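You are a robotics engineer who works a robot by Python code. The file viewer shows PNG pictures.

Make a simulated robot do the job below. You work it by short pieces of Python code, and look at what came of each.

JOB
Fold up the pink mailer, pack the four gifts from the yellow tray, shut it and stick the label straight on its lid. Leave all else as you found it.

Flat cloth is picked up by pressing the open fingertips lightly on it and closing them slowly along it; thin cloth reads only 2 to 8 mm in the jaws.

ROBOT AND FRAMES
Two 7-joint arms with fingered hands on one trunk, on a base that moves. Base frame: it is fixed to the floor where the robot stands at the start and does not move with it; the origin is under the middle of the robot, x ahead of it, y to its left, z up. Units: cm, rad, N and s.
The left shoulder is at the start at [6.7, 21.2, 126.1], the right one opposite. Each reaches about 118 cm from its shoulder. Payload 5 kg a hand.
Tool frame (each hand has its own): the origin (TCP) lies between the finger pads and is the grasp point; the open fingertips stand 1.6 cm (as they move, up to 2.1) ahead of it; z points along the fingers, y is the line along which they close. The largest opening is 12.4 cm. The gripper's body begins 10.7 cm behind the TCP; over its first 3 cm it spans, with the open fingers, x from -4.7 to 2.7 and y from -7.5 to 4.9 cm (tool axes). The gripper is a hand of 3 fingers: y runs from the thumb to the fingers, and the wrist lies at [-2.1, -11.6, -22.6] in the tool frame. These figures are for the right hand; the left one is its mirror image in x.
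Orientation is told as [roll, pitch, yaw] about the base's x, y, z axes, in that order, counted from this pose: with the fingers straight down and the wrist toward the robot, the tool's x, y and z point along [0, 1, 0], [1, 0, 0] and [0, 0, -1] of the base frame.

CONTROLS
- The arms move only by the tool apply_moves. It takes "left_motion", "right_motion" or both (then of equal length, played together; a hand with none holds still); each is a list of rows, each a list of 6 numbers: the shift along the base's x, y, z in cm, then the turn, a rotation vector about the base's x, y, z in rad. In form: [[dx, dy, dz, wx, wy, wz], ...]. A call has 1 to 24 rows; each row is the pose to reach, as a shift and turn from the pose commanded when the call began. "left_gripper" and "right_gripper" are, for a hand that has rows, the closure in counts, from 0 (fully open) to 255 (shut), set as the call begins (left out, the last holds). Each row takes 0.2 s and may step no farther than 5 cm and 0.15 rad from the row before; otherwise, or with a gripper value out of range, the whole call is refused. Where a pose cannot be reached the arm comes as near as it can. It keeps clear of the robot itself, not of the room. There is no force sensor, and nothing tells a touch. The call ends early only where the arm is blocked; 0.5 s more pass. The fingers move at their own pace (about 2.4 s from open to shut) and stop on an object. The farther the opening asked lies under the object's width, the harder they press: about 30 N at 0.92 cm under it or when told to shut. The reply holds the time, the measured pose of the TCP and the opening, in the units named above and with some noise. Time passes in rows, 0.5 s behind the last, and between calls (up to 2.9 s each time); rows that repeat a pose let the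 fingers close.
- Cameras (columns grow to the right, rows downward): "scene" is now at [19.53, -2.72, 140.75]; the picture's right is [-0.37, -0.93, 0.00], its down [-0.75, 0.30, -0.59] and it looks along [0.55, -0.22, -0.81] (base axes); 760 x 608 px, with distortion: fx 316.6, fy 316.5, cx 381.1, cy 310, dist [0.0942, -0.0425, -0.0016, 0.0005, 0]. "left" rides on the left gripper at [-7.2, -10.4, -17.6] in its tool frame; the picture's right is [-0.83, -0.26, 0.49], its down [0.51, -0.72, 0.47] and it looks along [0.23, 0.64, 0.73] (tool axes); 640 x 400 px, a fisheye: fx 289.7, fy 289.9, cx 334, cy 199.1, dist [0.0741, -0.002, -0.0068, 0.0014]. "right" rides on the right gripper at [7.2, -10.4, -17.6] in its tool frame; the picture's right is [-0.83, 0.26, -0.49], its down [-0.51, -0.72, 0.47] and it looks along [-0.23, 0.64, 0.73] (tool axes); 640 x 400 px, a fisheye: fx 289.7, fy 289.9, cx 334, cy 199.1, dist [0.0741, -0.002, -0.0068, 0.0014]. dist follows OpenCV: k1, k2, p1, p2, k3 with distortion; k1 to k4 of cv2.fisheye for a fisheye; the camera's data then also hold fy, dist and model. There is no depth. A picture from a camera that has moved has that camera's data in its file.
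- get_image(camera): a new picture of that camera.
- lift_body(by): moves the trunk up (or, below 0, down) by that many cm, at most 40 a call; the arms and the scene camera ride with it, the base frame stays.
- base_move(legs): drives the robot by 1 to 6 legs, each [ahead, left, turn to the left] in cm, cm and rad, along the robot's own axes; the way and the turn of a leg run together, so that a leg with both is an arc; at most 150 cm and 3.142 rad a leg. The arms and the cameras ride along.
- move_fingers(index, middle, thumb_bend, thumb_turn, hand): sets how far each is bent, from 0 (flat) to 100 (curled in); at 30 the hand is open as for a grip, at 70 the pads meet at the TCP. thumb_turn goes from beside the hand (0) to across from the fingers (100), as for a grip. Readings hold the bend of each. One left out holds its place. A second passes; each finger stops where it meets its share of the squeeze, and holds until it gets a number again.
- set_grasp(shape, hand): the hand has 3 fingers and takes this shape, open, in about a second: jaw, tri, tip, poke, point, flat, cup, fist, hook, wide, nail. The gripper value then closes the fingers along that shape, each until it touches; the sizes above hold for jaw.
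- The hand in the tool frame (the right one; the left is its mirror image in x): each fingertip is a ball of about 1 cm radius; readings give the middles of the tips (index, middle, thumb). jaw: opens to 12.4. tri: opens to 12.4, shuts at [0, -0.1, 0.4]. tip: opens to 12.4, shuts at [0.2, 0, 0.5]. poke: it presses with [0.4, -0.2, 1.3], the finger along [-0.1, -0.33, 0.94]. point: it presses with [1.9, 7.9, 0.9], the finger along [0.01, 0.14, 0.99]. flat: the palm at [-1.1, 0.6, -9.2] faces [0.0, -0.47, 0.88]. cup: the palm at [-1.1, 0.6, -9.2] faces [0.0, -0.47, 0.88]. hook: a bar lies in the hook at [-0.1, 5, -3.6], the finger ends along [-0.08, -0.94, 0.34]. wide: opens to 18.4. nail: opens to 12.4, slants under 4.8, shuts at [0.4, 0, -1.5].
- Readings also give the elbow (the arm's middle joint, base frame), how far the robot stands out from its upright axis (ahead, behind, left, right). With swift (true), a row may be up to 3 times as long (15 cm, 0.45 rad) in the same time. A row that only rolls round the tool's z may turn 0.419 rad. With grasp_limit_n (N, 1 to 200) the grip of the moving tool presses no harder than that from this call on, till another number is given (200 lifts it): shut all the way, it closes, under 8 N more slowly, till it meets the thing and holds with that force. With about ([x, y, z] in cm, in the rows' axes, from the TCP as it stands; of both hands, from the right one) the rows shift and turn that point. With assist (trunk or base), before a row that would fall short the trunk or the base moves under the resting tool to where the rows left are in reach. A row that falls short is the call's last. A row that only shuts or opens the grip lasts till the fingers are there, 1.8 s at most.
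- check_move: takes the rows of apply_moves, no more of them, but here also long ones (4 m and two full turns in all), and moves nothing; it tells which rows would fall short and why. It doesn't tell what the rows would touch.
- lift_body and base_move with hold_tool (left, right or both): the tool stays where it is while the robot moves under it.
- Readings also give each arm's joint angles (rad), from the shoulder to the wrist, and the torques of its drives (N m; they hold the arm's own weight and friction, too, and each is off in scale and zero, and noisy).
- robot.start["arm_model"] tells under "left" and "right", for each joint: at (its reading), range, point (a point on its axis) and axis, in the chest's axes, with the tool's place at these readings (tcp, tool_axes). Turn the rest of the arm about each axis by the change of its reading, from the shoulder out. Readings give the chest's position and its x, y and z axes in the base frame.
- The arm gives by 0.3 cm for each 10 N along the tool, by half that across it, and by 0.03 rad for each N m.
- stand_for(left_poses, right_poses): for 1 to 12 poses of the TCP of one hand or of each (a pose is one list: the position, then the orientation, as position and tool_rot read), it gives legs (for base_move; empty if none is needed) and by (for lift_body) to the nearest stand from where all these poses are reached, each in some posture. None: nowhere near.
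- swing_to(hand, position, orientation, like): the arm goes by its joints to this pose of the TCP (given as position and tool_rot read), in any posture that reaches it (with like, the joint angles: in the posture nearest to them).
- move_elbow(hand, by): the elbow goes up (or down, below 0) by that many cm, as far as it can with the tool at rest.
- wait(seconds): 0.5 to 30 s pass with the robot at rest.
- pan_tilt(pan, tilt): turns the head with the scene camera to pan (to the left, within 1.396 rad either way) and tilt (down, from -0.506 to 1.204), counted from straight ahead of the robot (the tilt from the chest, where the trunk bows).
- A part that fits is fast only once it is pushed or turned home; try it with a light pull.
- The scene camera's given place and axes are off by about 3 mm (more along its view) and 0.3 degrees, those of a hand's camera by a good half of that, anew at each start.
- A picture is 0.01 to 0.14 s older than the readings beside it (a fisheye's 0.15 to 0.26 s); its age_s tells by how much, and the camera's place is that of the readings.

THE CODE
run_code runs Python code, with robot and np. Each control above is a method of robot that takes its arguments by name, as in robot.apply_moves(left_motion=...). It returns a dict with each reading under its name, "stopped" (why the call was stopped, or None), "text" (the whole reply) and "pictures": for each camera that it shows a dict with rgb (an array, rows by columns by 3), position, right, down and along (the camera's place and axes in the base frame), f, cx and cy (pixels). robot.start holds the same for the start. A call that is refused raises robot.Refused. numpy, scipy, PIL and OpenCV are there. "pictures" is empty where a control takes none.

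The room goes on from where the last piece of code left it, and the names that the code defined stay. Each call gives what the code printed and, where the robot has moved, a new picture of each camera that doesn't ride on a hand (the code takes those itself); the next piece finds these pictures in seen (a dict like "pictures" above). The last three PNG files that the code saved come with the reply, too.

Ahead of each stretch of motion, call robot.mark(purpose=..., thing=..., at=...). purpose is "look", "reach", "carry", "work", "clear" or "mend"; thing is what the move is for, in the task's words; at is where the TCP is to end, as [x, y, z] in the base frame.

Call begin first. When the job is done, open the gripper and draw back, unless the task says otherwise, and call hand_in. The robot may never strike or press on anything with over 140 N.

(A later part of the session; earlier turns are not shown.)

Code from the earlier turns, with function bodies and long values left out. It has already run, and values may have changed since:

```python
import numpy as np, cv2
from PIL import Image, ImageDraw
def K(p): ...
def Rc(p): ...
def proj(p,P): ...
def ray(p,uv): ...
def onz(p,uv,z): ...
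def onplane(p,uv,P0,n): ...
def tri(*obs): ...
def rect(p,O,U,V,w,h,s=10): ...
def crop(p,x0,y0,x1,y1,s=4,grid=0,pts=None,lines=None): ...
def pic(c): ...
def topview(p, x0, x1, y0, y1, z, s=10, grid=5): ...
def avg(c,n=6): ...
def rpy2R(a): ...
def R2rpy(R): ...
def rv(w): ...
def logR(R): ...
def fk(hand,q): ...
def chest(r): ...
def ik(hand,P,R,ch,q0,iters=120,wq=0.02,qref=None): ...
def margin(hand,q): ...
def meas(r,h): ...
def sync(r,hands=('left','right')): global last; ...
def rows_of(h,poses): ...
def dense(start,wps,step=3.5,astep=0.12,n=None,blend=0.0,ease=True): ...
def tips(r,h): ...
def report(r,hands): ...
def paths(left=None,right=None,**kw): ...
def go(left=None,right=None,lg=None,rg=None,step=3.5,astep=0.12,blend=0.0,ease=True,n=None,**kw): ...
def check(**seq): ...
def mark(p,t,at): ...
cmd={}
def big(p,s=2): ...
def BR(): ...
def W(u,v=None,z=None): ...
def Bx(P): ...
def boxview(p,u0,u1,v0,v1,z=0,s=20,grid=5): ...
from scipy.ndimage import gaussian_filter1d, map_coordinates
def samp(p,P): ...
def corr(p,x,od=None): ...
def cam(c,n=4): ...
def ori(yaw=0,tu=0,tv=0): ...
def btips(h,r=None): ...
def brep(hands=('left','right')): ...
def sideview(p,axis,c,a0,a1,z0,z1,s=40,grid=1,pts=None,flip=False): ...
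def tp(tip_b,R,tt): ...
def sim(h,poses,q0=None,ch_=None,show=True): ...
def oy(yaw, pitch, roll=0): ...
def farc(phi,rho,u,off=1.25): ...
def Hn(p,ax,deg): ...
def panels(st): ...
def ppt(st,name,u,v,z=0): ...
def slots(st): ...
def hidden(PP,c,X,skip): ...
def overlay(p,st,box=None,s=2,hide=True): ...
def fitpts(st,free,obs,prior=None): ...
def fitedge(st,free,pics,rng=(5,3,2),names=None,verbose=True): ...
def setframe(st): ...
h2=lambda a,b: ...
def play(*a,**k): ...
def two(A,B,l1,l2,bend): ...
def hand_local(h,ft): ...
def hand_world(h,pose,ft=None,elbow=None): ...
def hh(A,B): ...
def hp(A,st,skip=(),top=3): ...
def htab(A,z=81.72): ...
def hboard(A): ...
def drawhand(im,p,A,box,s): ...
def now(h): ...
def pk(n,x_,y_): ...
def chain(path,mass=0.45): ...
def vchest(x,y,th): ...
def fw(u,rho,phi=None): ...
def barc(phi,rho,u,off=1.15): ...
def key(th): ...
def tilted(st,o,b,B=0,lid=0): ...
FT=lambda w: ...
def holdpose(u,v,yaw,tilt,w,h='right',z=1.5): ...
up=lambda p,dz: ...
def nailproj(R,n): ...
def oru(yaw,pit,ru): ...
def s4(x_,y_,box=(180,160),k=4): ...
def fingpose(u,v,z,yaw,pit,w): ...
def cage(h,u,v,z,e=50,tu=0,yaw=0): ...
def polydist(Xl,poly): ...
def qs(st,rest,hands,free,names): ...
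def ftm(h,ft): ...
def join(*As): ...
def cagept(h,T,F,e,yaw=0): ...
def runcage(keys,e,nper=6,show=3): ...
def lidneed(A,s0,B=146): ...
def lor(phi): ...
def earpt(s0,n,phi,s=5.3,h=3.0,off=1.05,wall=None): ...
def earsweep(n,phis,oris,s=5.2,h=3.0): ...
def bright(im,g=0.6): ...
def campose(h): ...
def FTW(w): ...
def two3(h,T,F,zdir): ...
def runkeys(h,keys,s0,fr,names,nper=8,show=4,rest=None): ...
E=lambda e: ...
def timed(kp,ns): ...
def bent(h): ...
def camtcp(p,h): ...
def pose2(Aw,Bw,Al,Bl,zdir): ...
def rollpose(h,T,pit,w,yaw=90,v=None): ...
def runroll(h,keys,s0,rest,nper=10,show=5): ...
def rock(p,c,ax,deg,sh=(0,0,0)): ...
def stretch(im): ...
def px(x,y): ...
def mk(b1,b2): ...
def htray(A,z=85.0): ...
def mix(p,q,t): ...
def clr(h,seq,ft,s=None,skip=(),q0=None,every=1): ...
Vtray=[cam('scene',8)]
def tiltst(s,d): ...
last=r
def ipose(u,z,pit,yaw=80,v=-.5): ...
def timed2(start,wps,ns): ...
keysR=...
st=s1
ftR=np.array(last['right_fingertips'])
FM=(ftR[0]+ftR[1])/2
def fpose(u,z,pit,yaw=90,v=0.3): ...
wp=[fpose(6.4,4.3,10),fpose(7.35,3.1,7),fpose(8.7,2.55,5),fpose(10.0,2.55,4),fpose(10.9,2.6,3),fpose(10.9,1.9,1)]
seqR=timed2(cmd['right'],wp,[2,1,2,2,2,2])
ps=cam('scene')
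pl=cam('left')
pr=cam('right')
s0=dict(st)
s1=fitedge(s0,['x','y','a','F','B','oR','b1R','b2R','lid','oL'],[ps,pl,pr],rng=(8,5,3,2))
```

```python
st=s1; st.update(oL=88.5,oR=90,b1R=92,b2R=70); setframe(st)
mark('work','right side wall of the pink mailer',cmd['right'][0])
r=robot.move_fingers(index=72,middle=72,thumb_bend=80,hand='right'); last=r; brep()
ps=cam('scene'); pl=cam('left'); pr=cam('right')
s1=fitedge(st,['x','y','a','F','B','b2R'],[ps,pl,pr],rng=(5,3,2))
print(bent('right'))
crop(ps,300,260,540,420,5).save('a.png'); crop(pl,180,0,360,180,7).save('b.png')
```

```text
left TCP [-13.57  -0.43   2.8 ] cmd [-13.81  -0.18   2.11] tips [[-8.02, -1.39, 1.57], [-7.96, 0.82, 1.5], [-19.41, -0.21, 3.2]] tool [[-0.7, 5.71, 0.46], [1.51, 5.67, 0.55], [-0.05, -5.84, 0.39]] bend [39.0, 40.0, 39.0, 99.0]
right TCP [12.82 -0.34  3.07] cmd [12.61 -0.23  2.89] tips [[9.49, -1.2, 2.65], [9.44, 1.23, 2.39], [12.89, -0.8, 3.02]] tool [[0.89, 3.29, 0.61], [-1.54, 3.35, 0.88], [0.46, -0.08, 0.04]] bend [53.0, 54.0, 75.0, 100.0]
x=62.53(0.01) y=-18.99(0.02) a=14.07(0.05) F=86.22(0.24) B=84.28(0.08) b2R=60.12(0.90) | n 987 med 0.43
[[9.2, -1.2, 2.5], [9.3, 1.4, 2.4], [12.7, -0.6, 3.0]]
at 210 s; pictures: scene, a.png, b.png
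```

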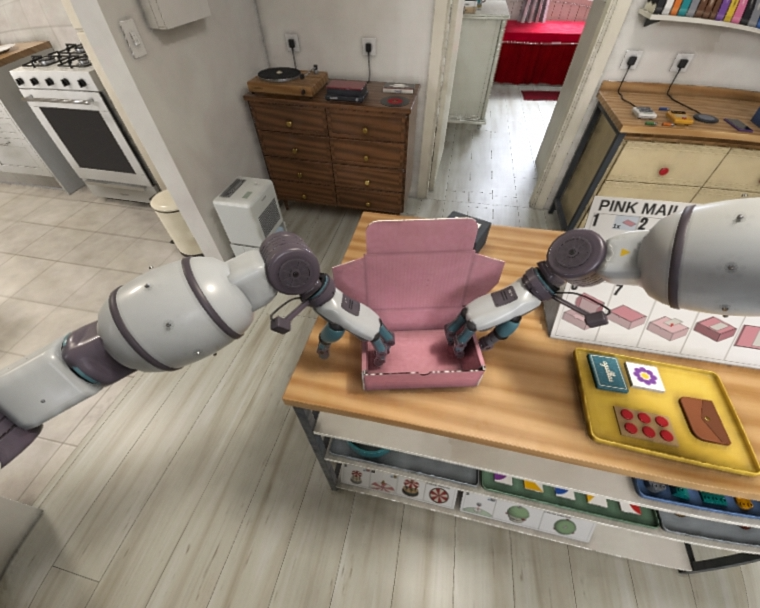

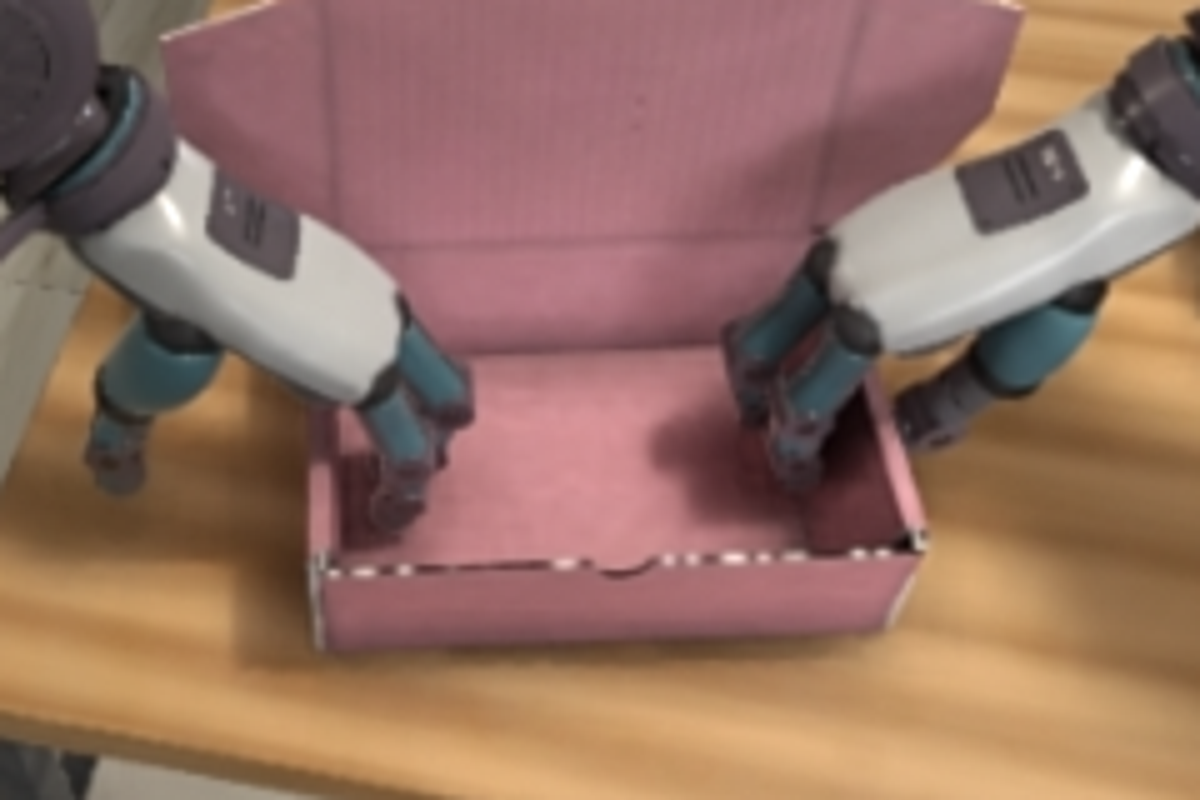

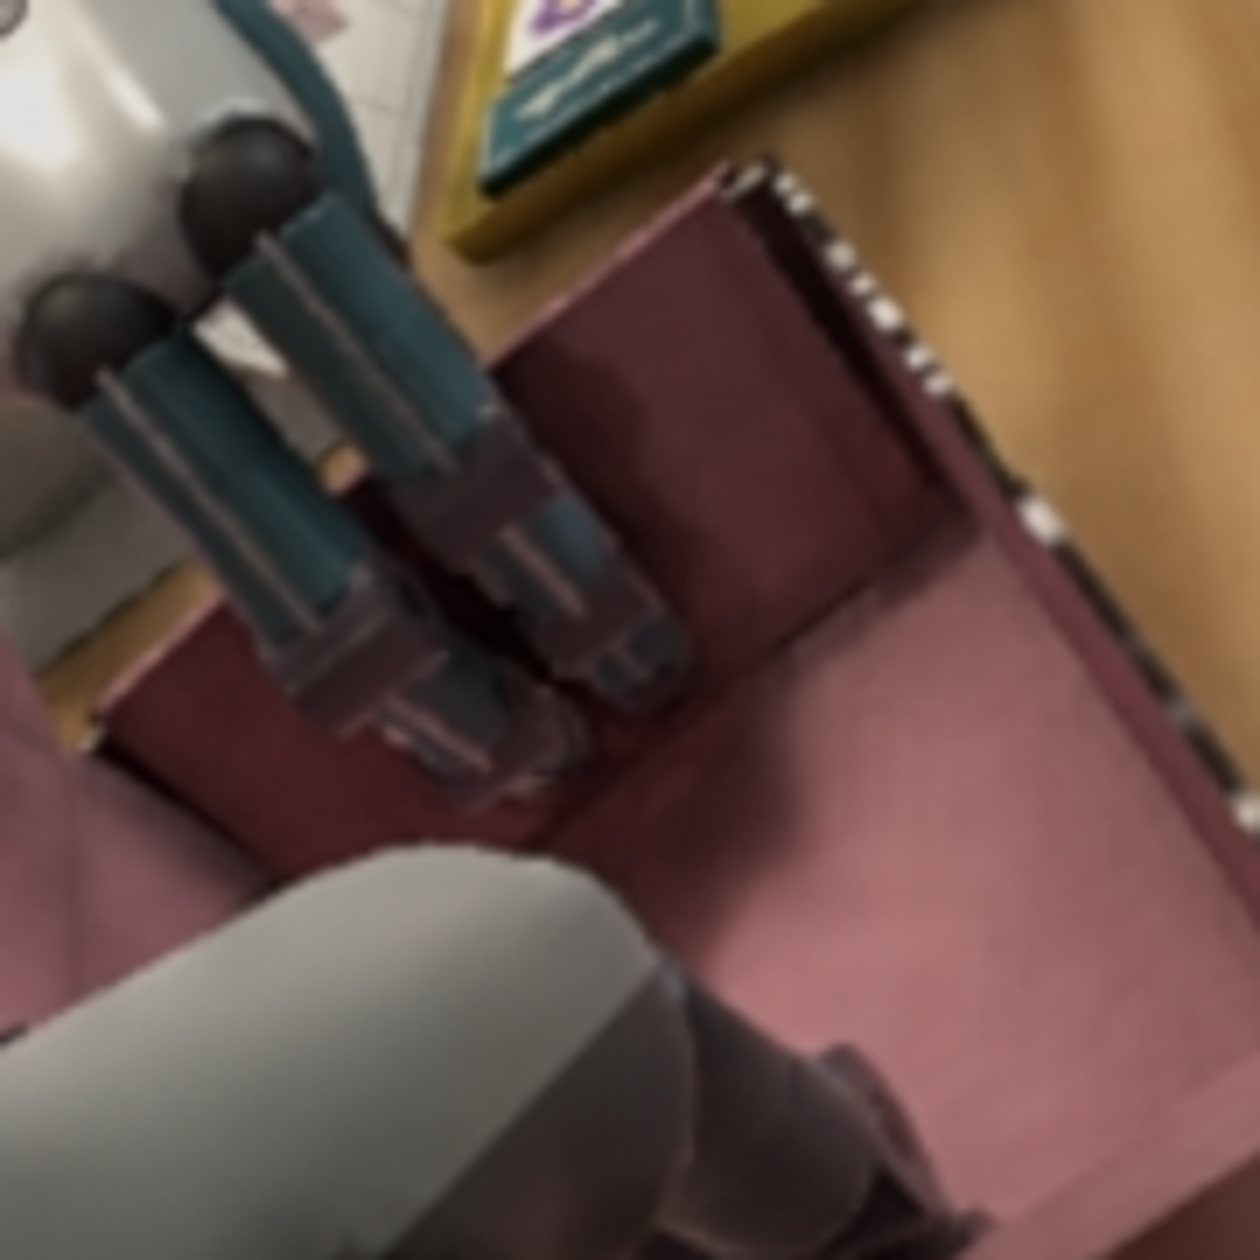

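```python
st=s1; st.update(b1R=92,b2R=74); setframe(st)
P0,R0=cmd['right']; Tt=P0+R0@np.array([0.4,0.3,0.1]); axR=BR()@np.array([0,1,0.])
seq=[rock(cmd['right'],Tt,axR,d,(0,0,-.1*d/14)) for d in (4,8,11.5,14)]
print([Bx(seq[-1][0]+seq[-1][1]@np.array(f)).round(2) for f in last['right_fingertips']])
mark('work','right side wall of the pink mailer',seq[-1][0])
r=play(right=seq); brep()
ps=cam('scene'); pl=cam('left'); pr=cam('right')
s1=fitedge(st,['x','y','a','F','B','b2R'],[ps,pl,pr],rng=(5,3,2))
print(bent('right'))
crop(ps,300,260,540,420,5).save('a.png'); crop(pl,180,0,360,180,7).save('b.png')
```

```text
[array([ 8.84, -1.  ,  3.1 ]), array([8.71, 1.43, 2.85]), array([12.23, -0.58,  2.66])]
right P [ 74.69 -16.2   84.49] rpy [   0.   -16.8 -166. ] err [ 0.33 -0.06 -0.15] [ 0.1 -0.2 -0. ] w 1.27 elb [121. -35. 123.] marg 0.57
left TCP [-14.1   -0.52   2.74] cmd [-14.27  -0.34   2.11] tips [[-8.65, -1.54, 1.56], [-8.38, 0.86, 1.46], [-19.94, -0.36, 3.15]] tool [[-0.83, 5.6, 0.41], [1.58, 5.79, 0.51], [-0.05, -5.84, 0.39]] bend [40.0, 39.0, 39.0, 99.0]
right TCP [12.47 -0.25  2.57] cmd [12.17 -0.12  2.72] tips [[9.26, -1.12, 2.74], [9.34, 1.36, 2.69], [12.11, -0.66, 3.0]] tool [[0.87, 3.12, 0.76], [-1.61, 3.03, 0.79], [0.41, 0.47, -0.31]] bend [55.0, 55.0, 77.0, 100.0]
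x=62.07(0.02) y=-19.11(0.02) a=13.66(0.06) F=86.28(0.25) B=83.82(0.08) b2R=73.15(0.64) | n 962 med 0.5
[[9.0, -1.0, 3.1], [9.1, 1.4, 3.0], [11.8, -0.6, 3.3]]
at 211 s; pictures: scene, a.png, b.png
```

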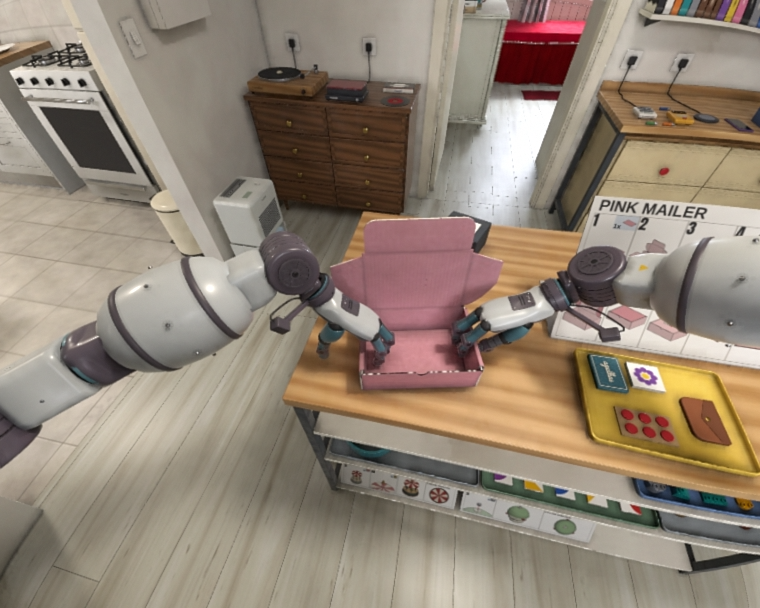

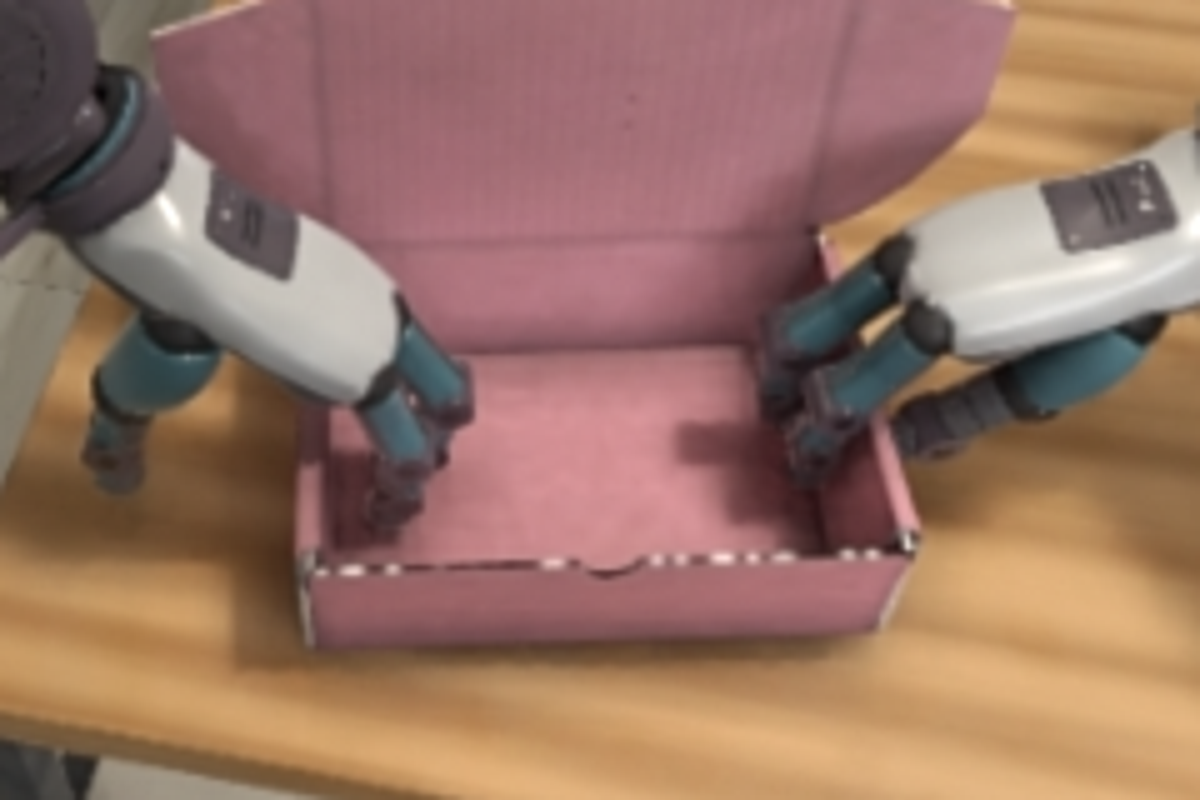

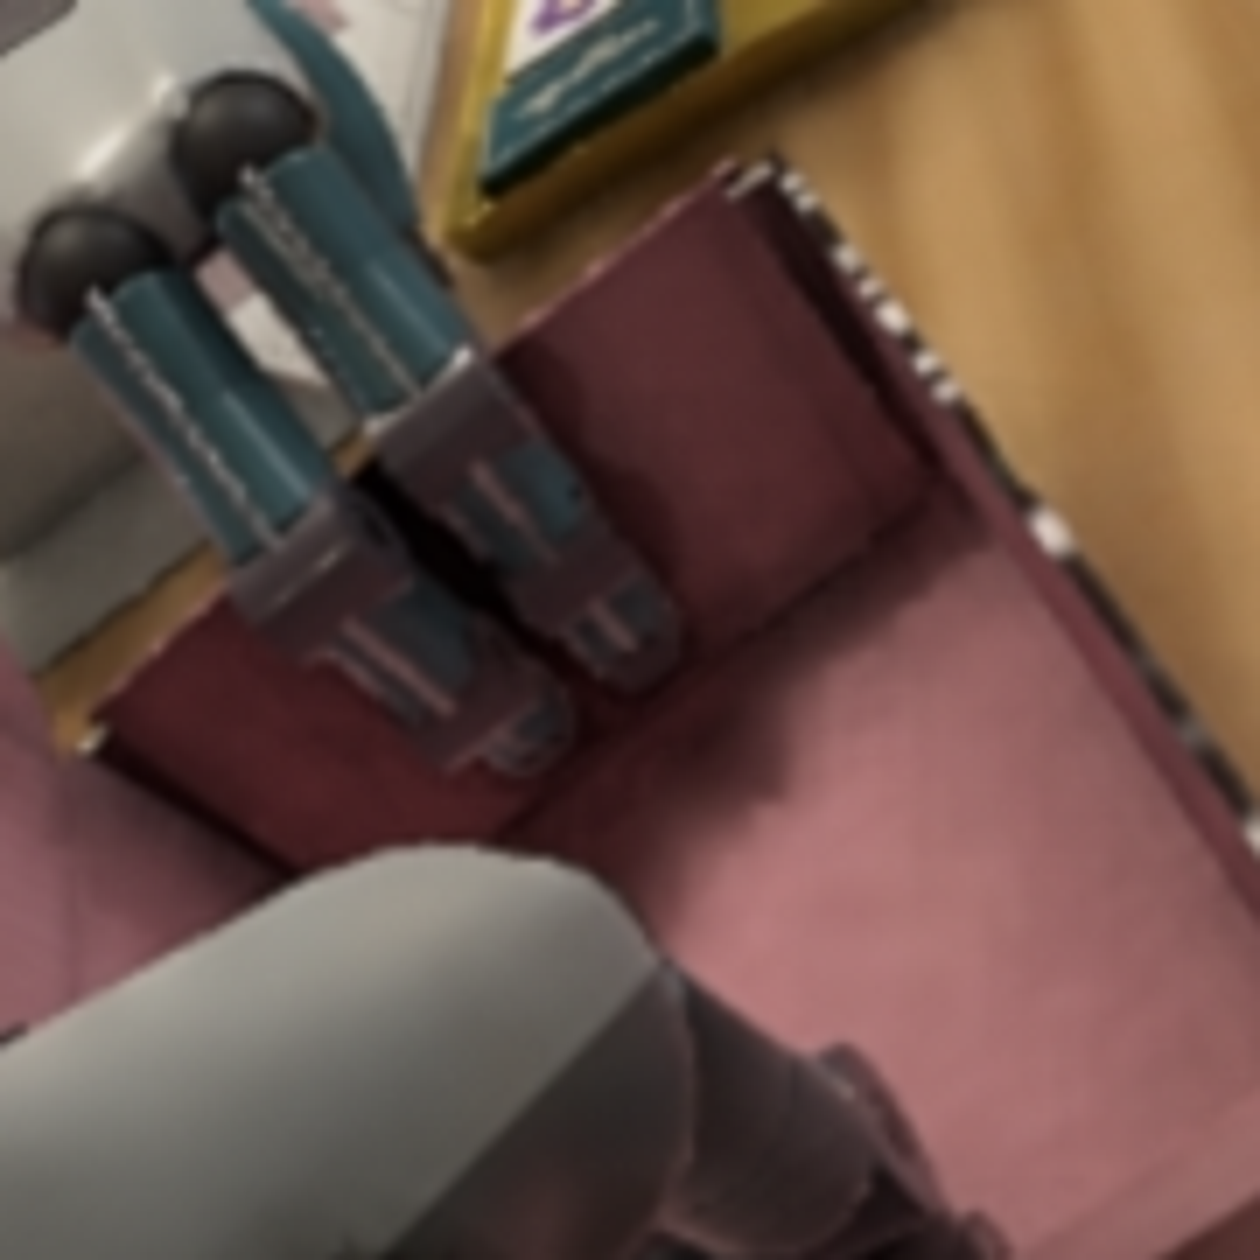

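```python
pl=cam('left',10)
s0=dict(s1); s0.update(b1R=88,b2R=86)
sl=fitedge(s0,['x','y','z','a','rx','ry','F','B','oR'],[pl],rng=(4,3,2),names=['base','F','B','oL','brL','oR','brR','lid','tuck','dR'])
box=(225,15,345,135); k=10
im=bright(crop(pl,*box,k),0.55); d=ImageDraw.Draw(im)
for (b1,b2),col in [((90,90),(0,255,0)),((85,85),(255,255,0))]:
    s=dict(sl); s.update(b1R=b1,b2R=b2,oR=89); X=panels(s)['iR'][1]
    for i in range(4):
        for q in proj(pl,np.linspace(X[i],X[(i+1)%4],25)):
            a,b=(q+.5-box[:2])*k; d.ellipse([a-1,b-1,a+1,b+1],fill=col)
for X in slots(sl)[2:]:
    d.line([tuple(x) for x in (proj(pl,X)+.5-box[:2])*k],fill=(0,255,255))
im.save('a.png'); stretch(crop(pl,*box,k)).save('b.png'); overlay(pl,sl,(160,0,480,300),4).save('c.png')
```

```text
x=61.85(0.11) y=-19.51(0.04) z=82.28(0.07) a=13.99(0.19) rx=-0.51(0.53) ry=-0.11(0.23) F=89.52(0.70) B=83.75(0.62) oR=91.99(1.55) | n 191 med 0.17
at 211 s; pictures: a.png, b.png, c.png
```

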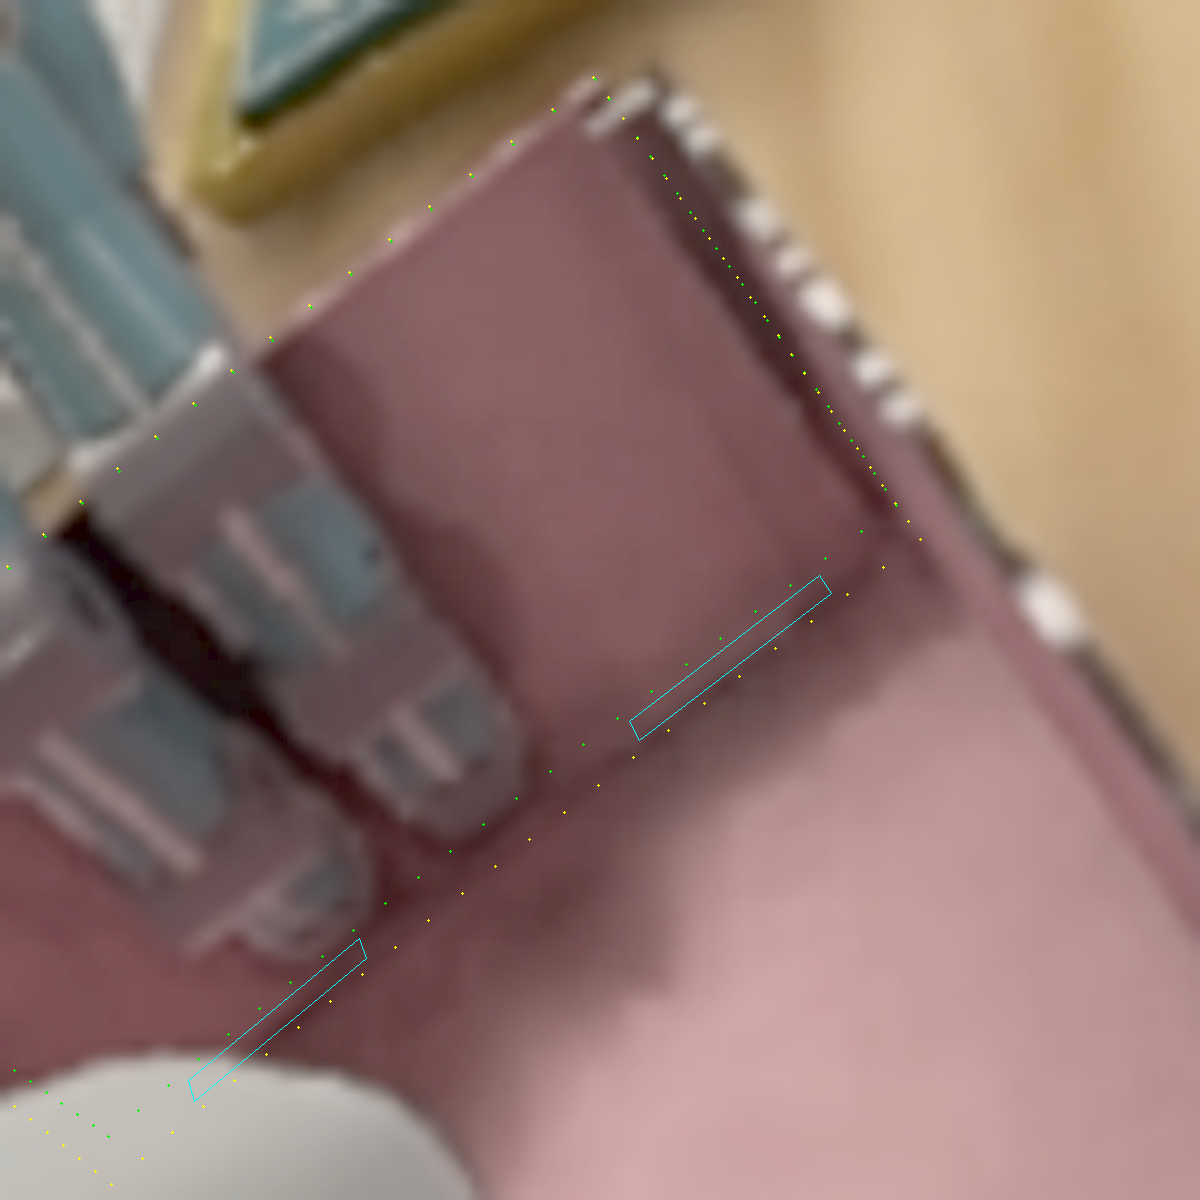

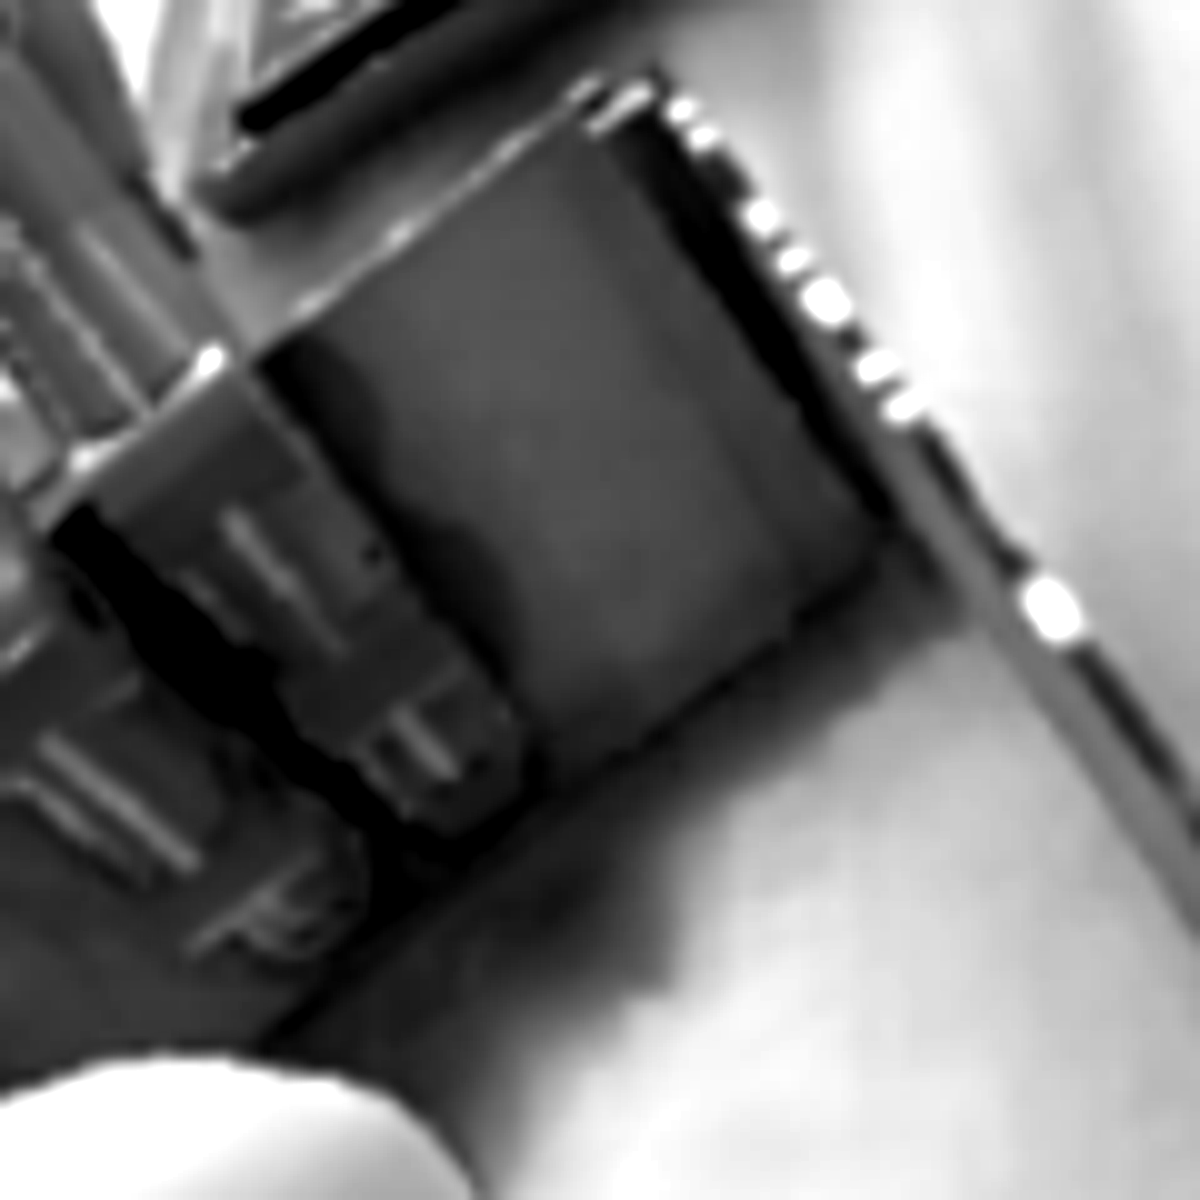

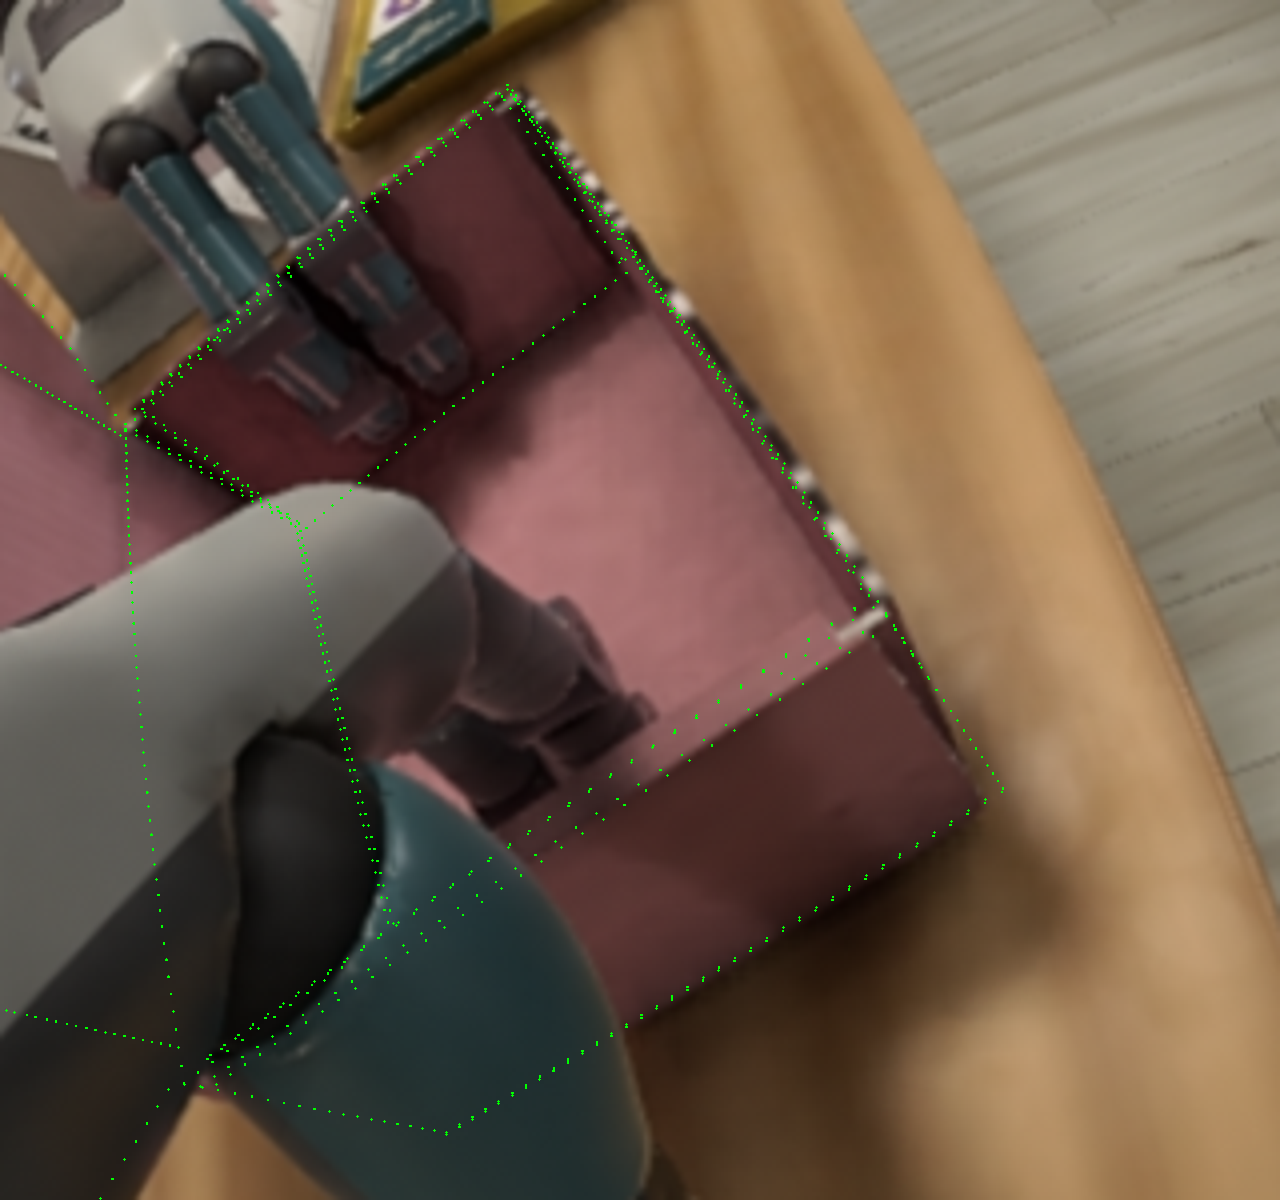

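```python
ps=cam('scene',12)
s0=dict(s1); s0.update(b1R=88,b2R=86,oR=89)
ss=fitedge(s0,['x','y','a','F','B','oR','oL'],[ps],rng=(3,2),names=['base','F','B','oL','brL','oR','brR','lid','tuck','dR','dL'])
st=ss; setframe(st)
im=boxview(ps,-13,14,-6,9,0,44,1); bright(im,.6).save('a.png')
for v in (-2.5,-3.0,-2.0):
    uu=np.arange(9,12,.15); print(v,[int(x) for x in map_coordinates(ps['rgb'][...,0].astype(float),proj(ps,np.array([W(u,v,0) for u in uu]))[:,::-1].T,order=1)])
for v in (-2.5,-3.0,-2.0):
    uu=-np.arange(9,12,.15); print(v,[int(x) for x in map_coordinates(ps['rgb'][...,0].astype(float),proj(ps,np.array([W(u,v,0) for u in uu]))[:,::-1].T,order=1)])
print(np.arange(9,12,.15).round(2))
```

```text
x=62.08(0.03) y=-19.10(0.02) a=13.70(0.12) F=84.76(0.43) B=83.85(0.15) oR=88.51(0.45) oL=89.19(0.54) | n 411 med 0.28
-2.5 [94, 86, 79, 72, 67, 63, 60, 55, 50, 45, 49, 59, 73, 79, 82, 84, 87, 91, 95, 97]
-3.0 [101, 95, 88, 81, 76, 71, 66, 62, 55, 50, 52, 64, 72, 77, 79, 82, 85, 89, 93, 94]
-2.0 [81, 75, 70, 67, 65, 62, 59, 56, 51, 47, 47, 54, 65, 73, 76, 79, 83, 87, 92, 94]
-2.5 [78, 80, 79, 78, 77, 78, 78, 76, 72, 69, 69, 80, 92, 105, 119, 143, 161, 171, 172, 170]
-3.0 [114, 110, 107, 104, 101, 98, 96, 95, 93, 91, 91, 97, 101, 101, 98, 100, 114, 141, 138, 133]
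-2.0 [64, 66, 71, 74, 75, 76, 76, 75, 71, 67, 67, 76, 87, 100, 115, 141, 161, 173, 174, 171]
[ 9.    9.15  9.3   9.45  9.6   9.75  9.9  10.05 10.2  10.35 10.5  10.65 10.8  10.95 11.1  11.25 11.4  11.55 11.7  11.85]
at 211 s; pictures: a.png
```

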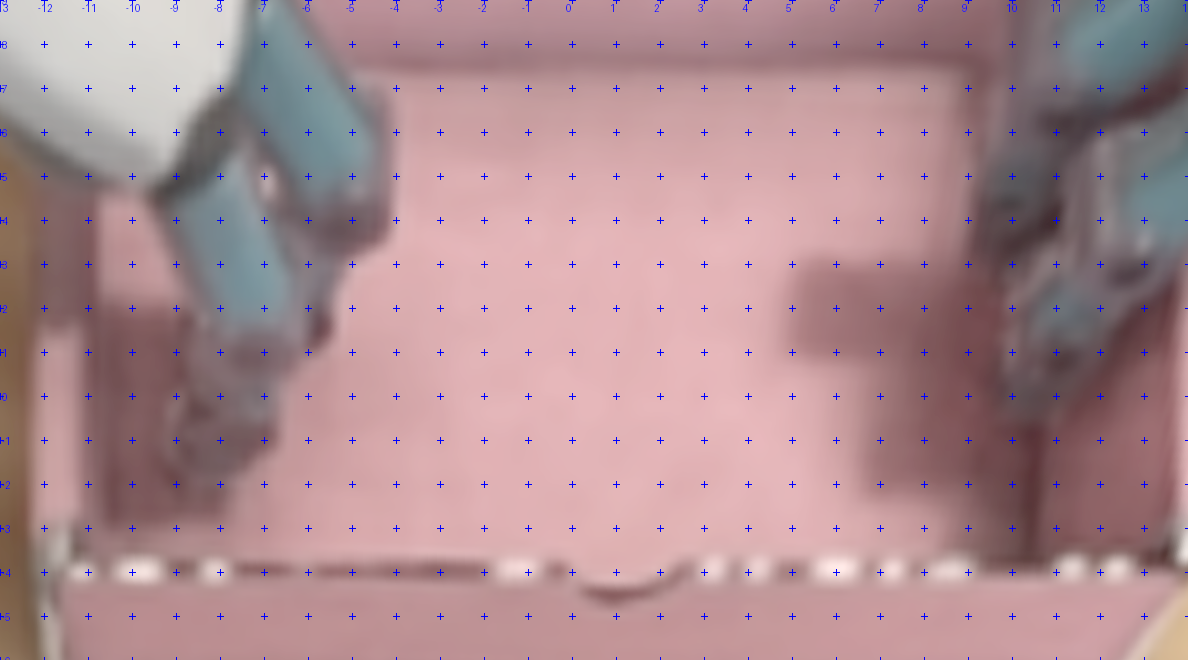

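```python
U=BR()[:,0]; Vv=BR()[:,1]
P0,R0=cmd['right']
seq=[(P0+U*d+[0,0,z],R0) for d,z in ((.6,.05),(1.2,.1),(1.6,.15))]
mark('work','right side wall of the pink mailer',seq[-1][0])
r=play(right=seq); brep()
ps=cam('scene',8); pl=cam('left'); pr=cam('right')
def foot():
    global st
    st=fitedge(st,['x','y','a','F','B','oR','oL'],[ps],rng=(5,3,2),names=['base','F','B','oL','brL','oR','brR','lid','tuck','dR','dL']); setframe(st)
    for sg in (1,-1):
        uu=sg*np.arange(9.9,11.5,.15); print([int(x) for x in np.mean([map_coordinates(ps['rgb'][...,0].astype(float),proj(ps,np.array([W(u,v,0) for u in uu]))[:,::-1].T,order=1) for v in (-2,-2.5,-3)],0)])
    print(np.arange(9.9,11.5,.15).round(2))
foot(); print(bent('right'))
stretch(crop(pl,225,15,345,135,10)).save('b.png')
```

```text
right P [ 75.78 -15.83  84.67] rpy [  -0.1  -16.4 -166.2] err [-0.14 -0.07 -0.12] [ 0.3 -0.5 -0.2] w 1.28 elb [122. -35. 123.] marg 0.57
left TCP [-13.33  -0.62   2.8 ] cmd [-13.8   -0.43   2.11] tips [[-7.74, -1.55, 1.61], [-6.85, 0.82, 1.45], [-19.17, -0.5, 3.16]] tool [[-0.77, 5.72, 0.46], [1.62, 6.55, 0.53], [-0.05, -5.84, 0.39]] bend [39.0, 35.0, 39.0, 99.0]
right TCP [14.08 -0.07  2.75] cmd [14.23 -0.03  2.87] tips [[10.86, -1.03, 3.02], [10.91, 1.54, 2.89], [13.58, -0.42, 3.12]] tool [[0.96, 3.17, 0.65], [-1.61, 3.08, 0.77], [0.35, 0.59, -0.21]] bend [55.0, 55.0, 77.0, 100.0]
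x=62.98(0.03) y=-18.85(0.02) a=13.78(0.13) F=84.78(0.45) B=83.73(0.16) oR=95.14(0.54) oL=88.85(0.46) | n 409 med 0.34
[63, 61, 59, 56, 50, 50, 57, 68, 77, 82, 86]
[83, 84, 84, 83, 91, 107, 126, 138, 148, 156, 165]
[ 9.9  10.05 10.2  10.35 10.5  10.65 10.8  10.95 11.1  11.25 11.4 ]
[[10.0, -1.0, 3.3], [10.1, 1.5, 3.2], [12.8, -0.5, 3.4]]
at 212 s; pictures: scene, b.png
```

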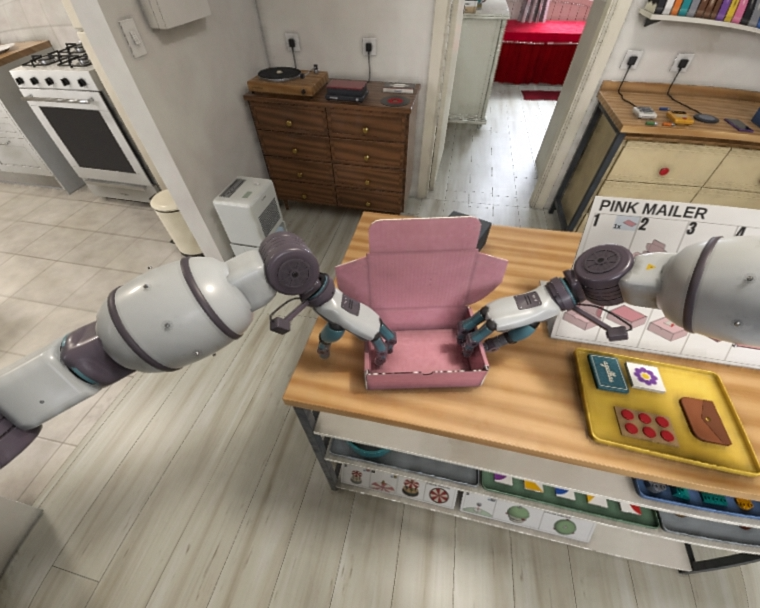

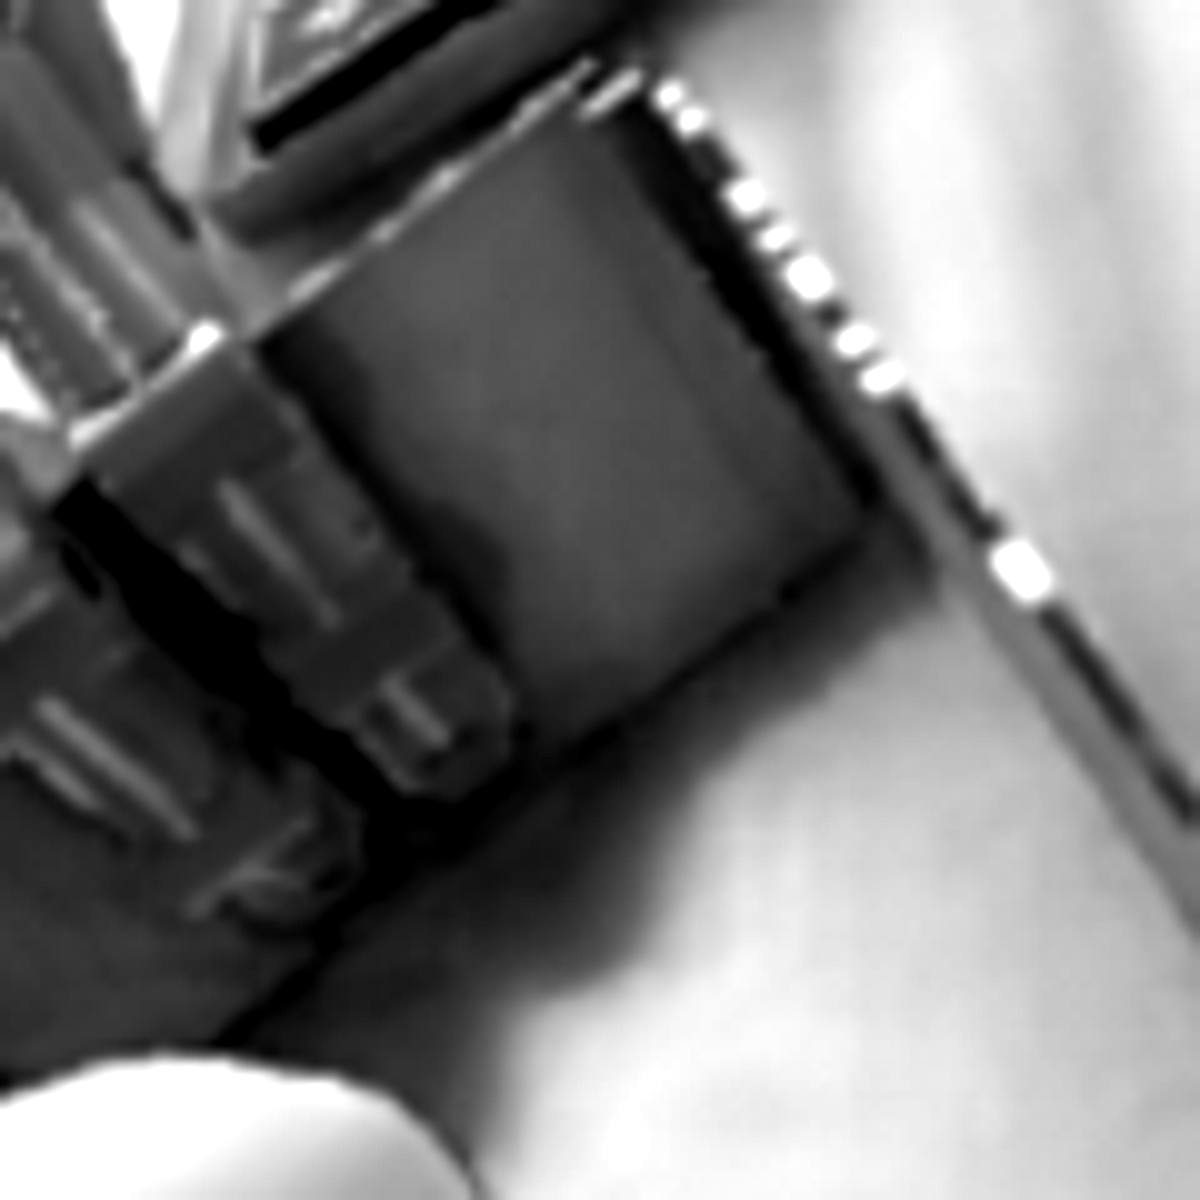

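```python
P0,R0=cmd['right']; Tt=P0+R0@np.array([0,1.8,0.3])
seq=[rock(cmd['right'],Tt,axR,-d,-U*s-[0,0,z]) for d,z,s in ((4,.25,0),(8,.5,0),(12,.7,.1),(15,.85,.3))]
mark('work','right side wall of the pink mailer',seq[-1][0])
r=play(right=seq); brep()
ps=cam('scene',8); pl=cam('left'); pr=cam('right')
foot(); print(bent('right'))
stretch(crop(pl,225,15,345,135,10)).save('b.png'); big(pr,2).save('c.png')
```

```text
right P [ 75.76 -15.85  84.67] rpy [  -0.1   -2.5 -166. ] err [ 0.13 -0.02  0.26] [-0.1  0.5  0. ] w 1.18 elb [119. -33. 128.] marg 0.39
left TCP [-14.43  -0.69   2.8 ] cmd [-14.73  -0.44   2.11] tips [[-8.85, -1.63, 1.57], [-8.98, 0.66, 1.54], [-20.27, -0.55, 3.19]] tool [[-0.77, 5.72, 0.46], [1.52, 5.52, 0.54], [-0.05, -5.84, 0.39]] bend [39.0, 41.0, 39.0, 99.0]
right TCP [13.13 -0.13  2.75] cmd [13.   -0.08  2.49] tips [[9.73, -0.98, 2.19], [9.87, 1.67, 2.25], [12.22, -0.58, 3.16]] tool [[0.84, 3.37, 0.7], [-1.81, 3.23, 0.64], [0.45, 0.93, -0.37]] bend [54.0, 54.0, 79.0, 100.0]
x=62.68(0.03) y=-18.98(0.02) a=13.25(0.13) F=84.92(0.41) B=83.89(0.14) oR=93.37(0.55) oL=89.15(0.46) | n 409 med 0.28
[58, 57, 57, 56, 53, 51, 54, 62, 72, 78, 81]
[77, 76, 73, 70, 72, 80, 94, 103, 119, 144, 162]
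[ 9.9  10.05 10.2  10.35 10.5  10.65 10.8  10.95 11.1  11.25 11.4 ]
[[10.0, -0.8, 2.0], [10.1, 1.7, 2.0], [12.4, -0.5, 3.0]]
at 214 s; pictures: scene, b.png, c.png
```

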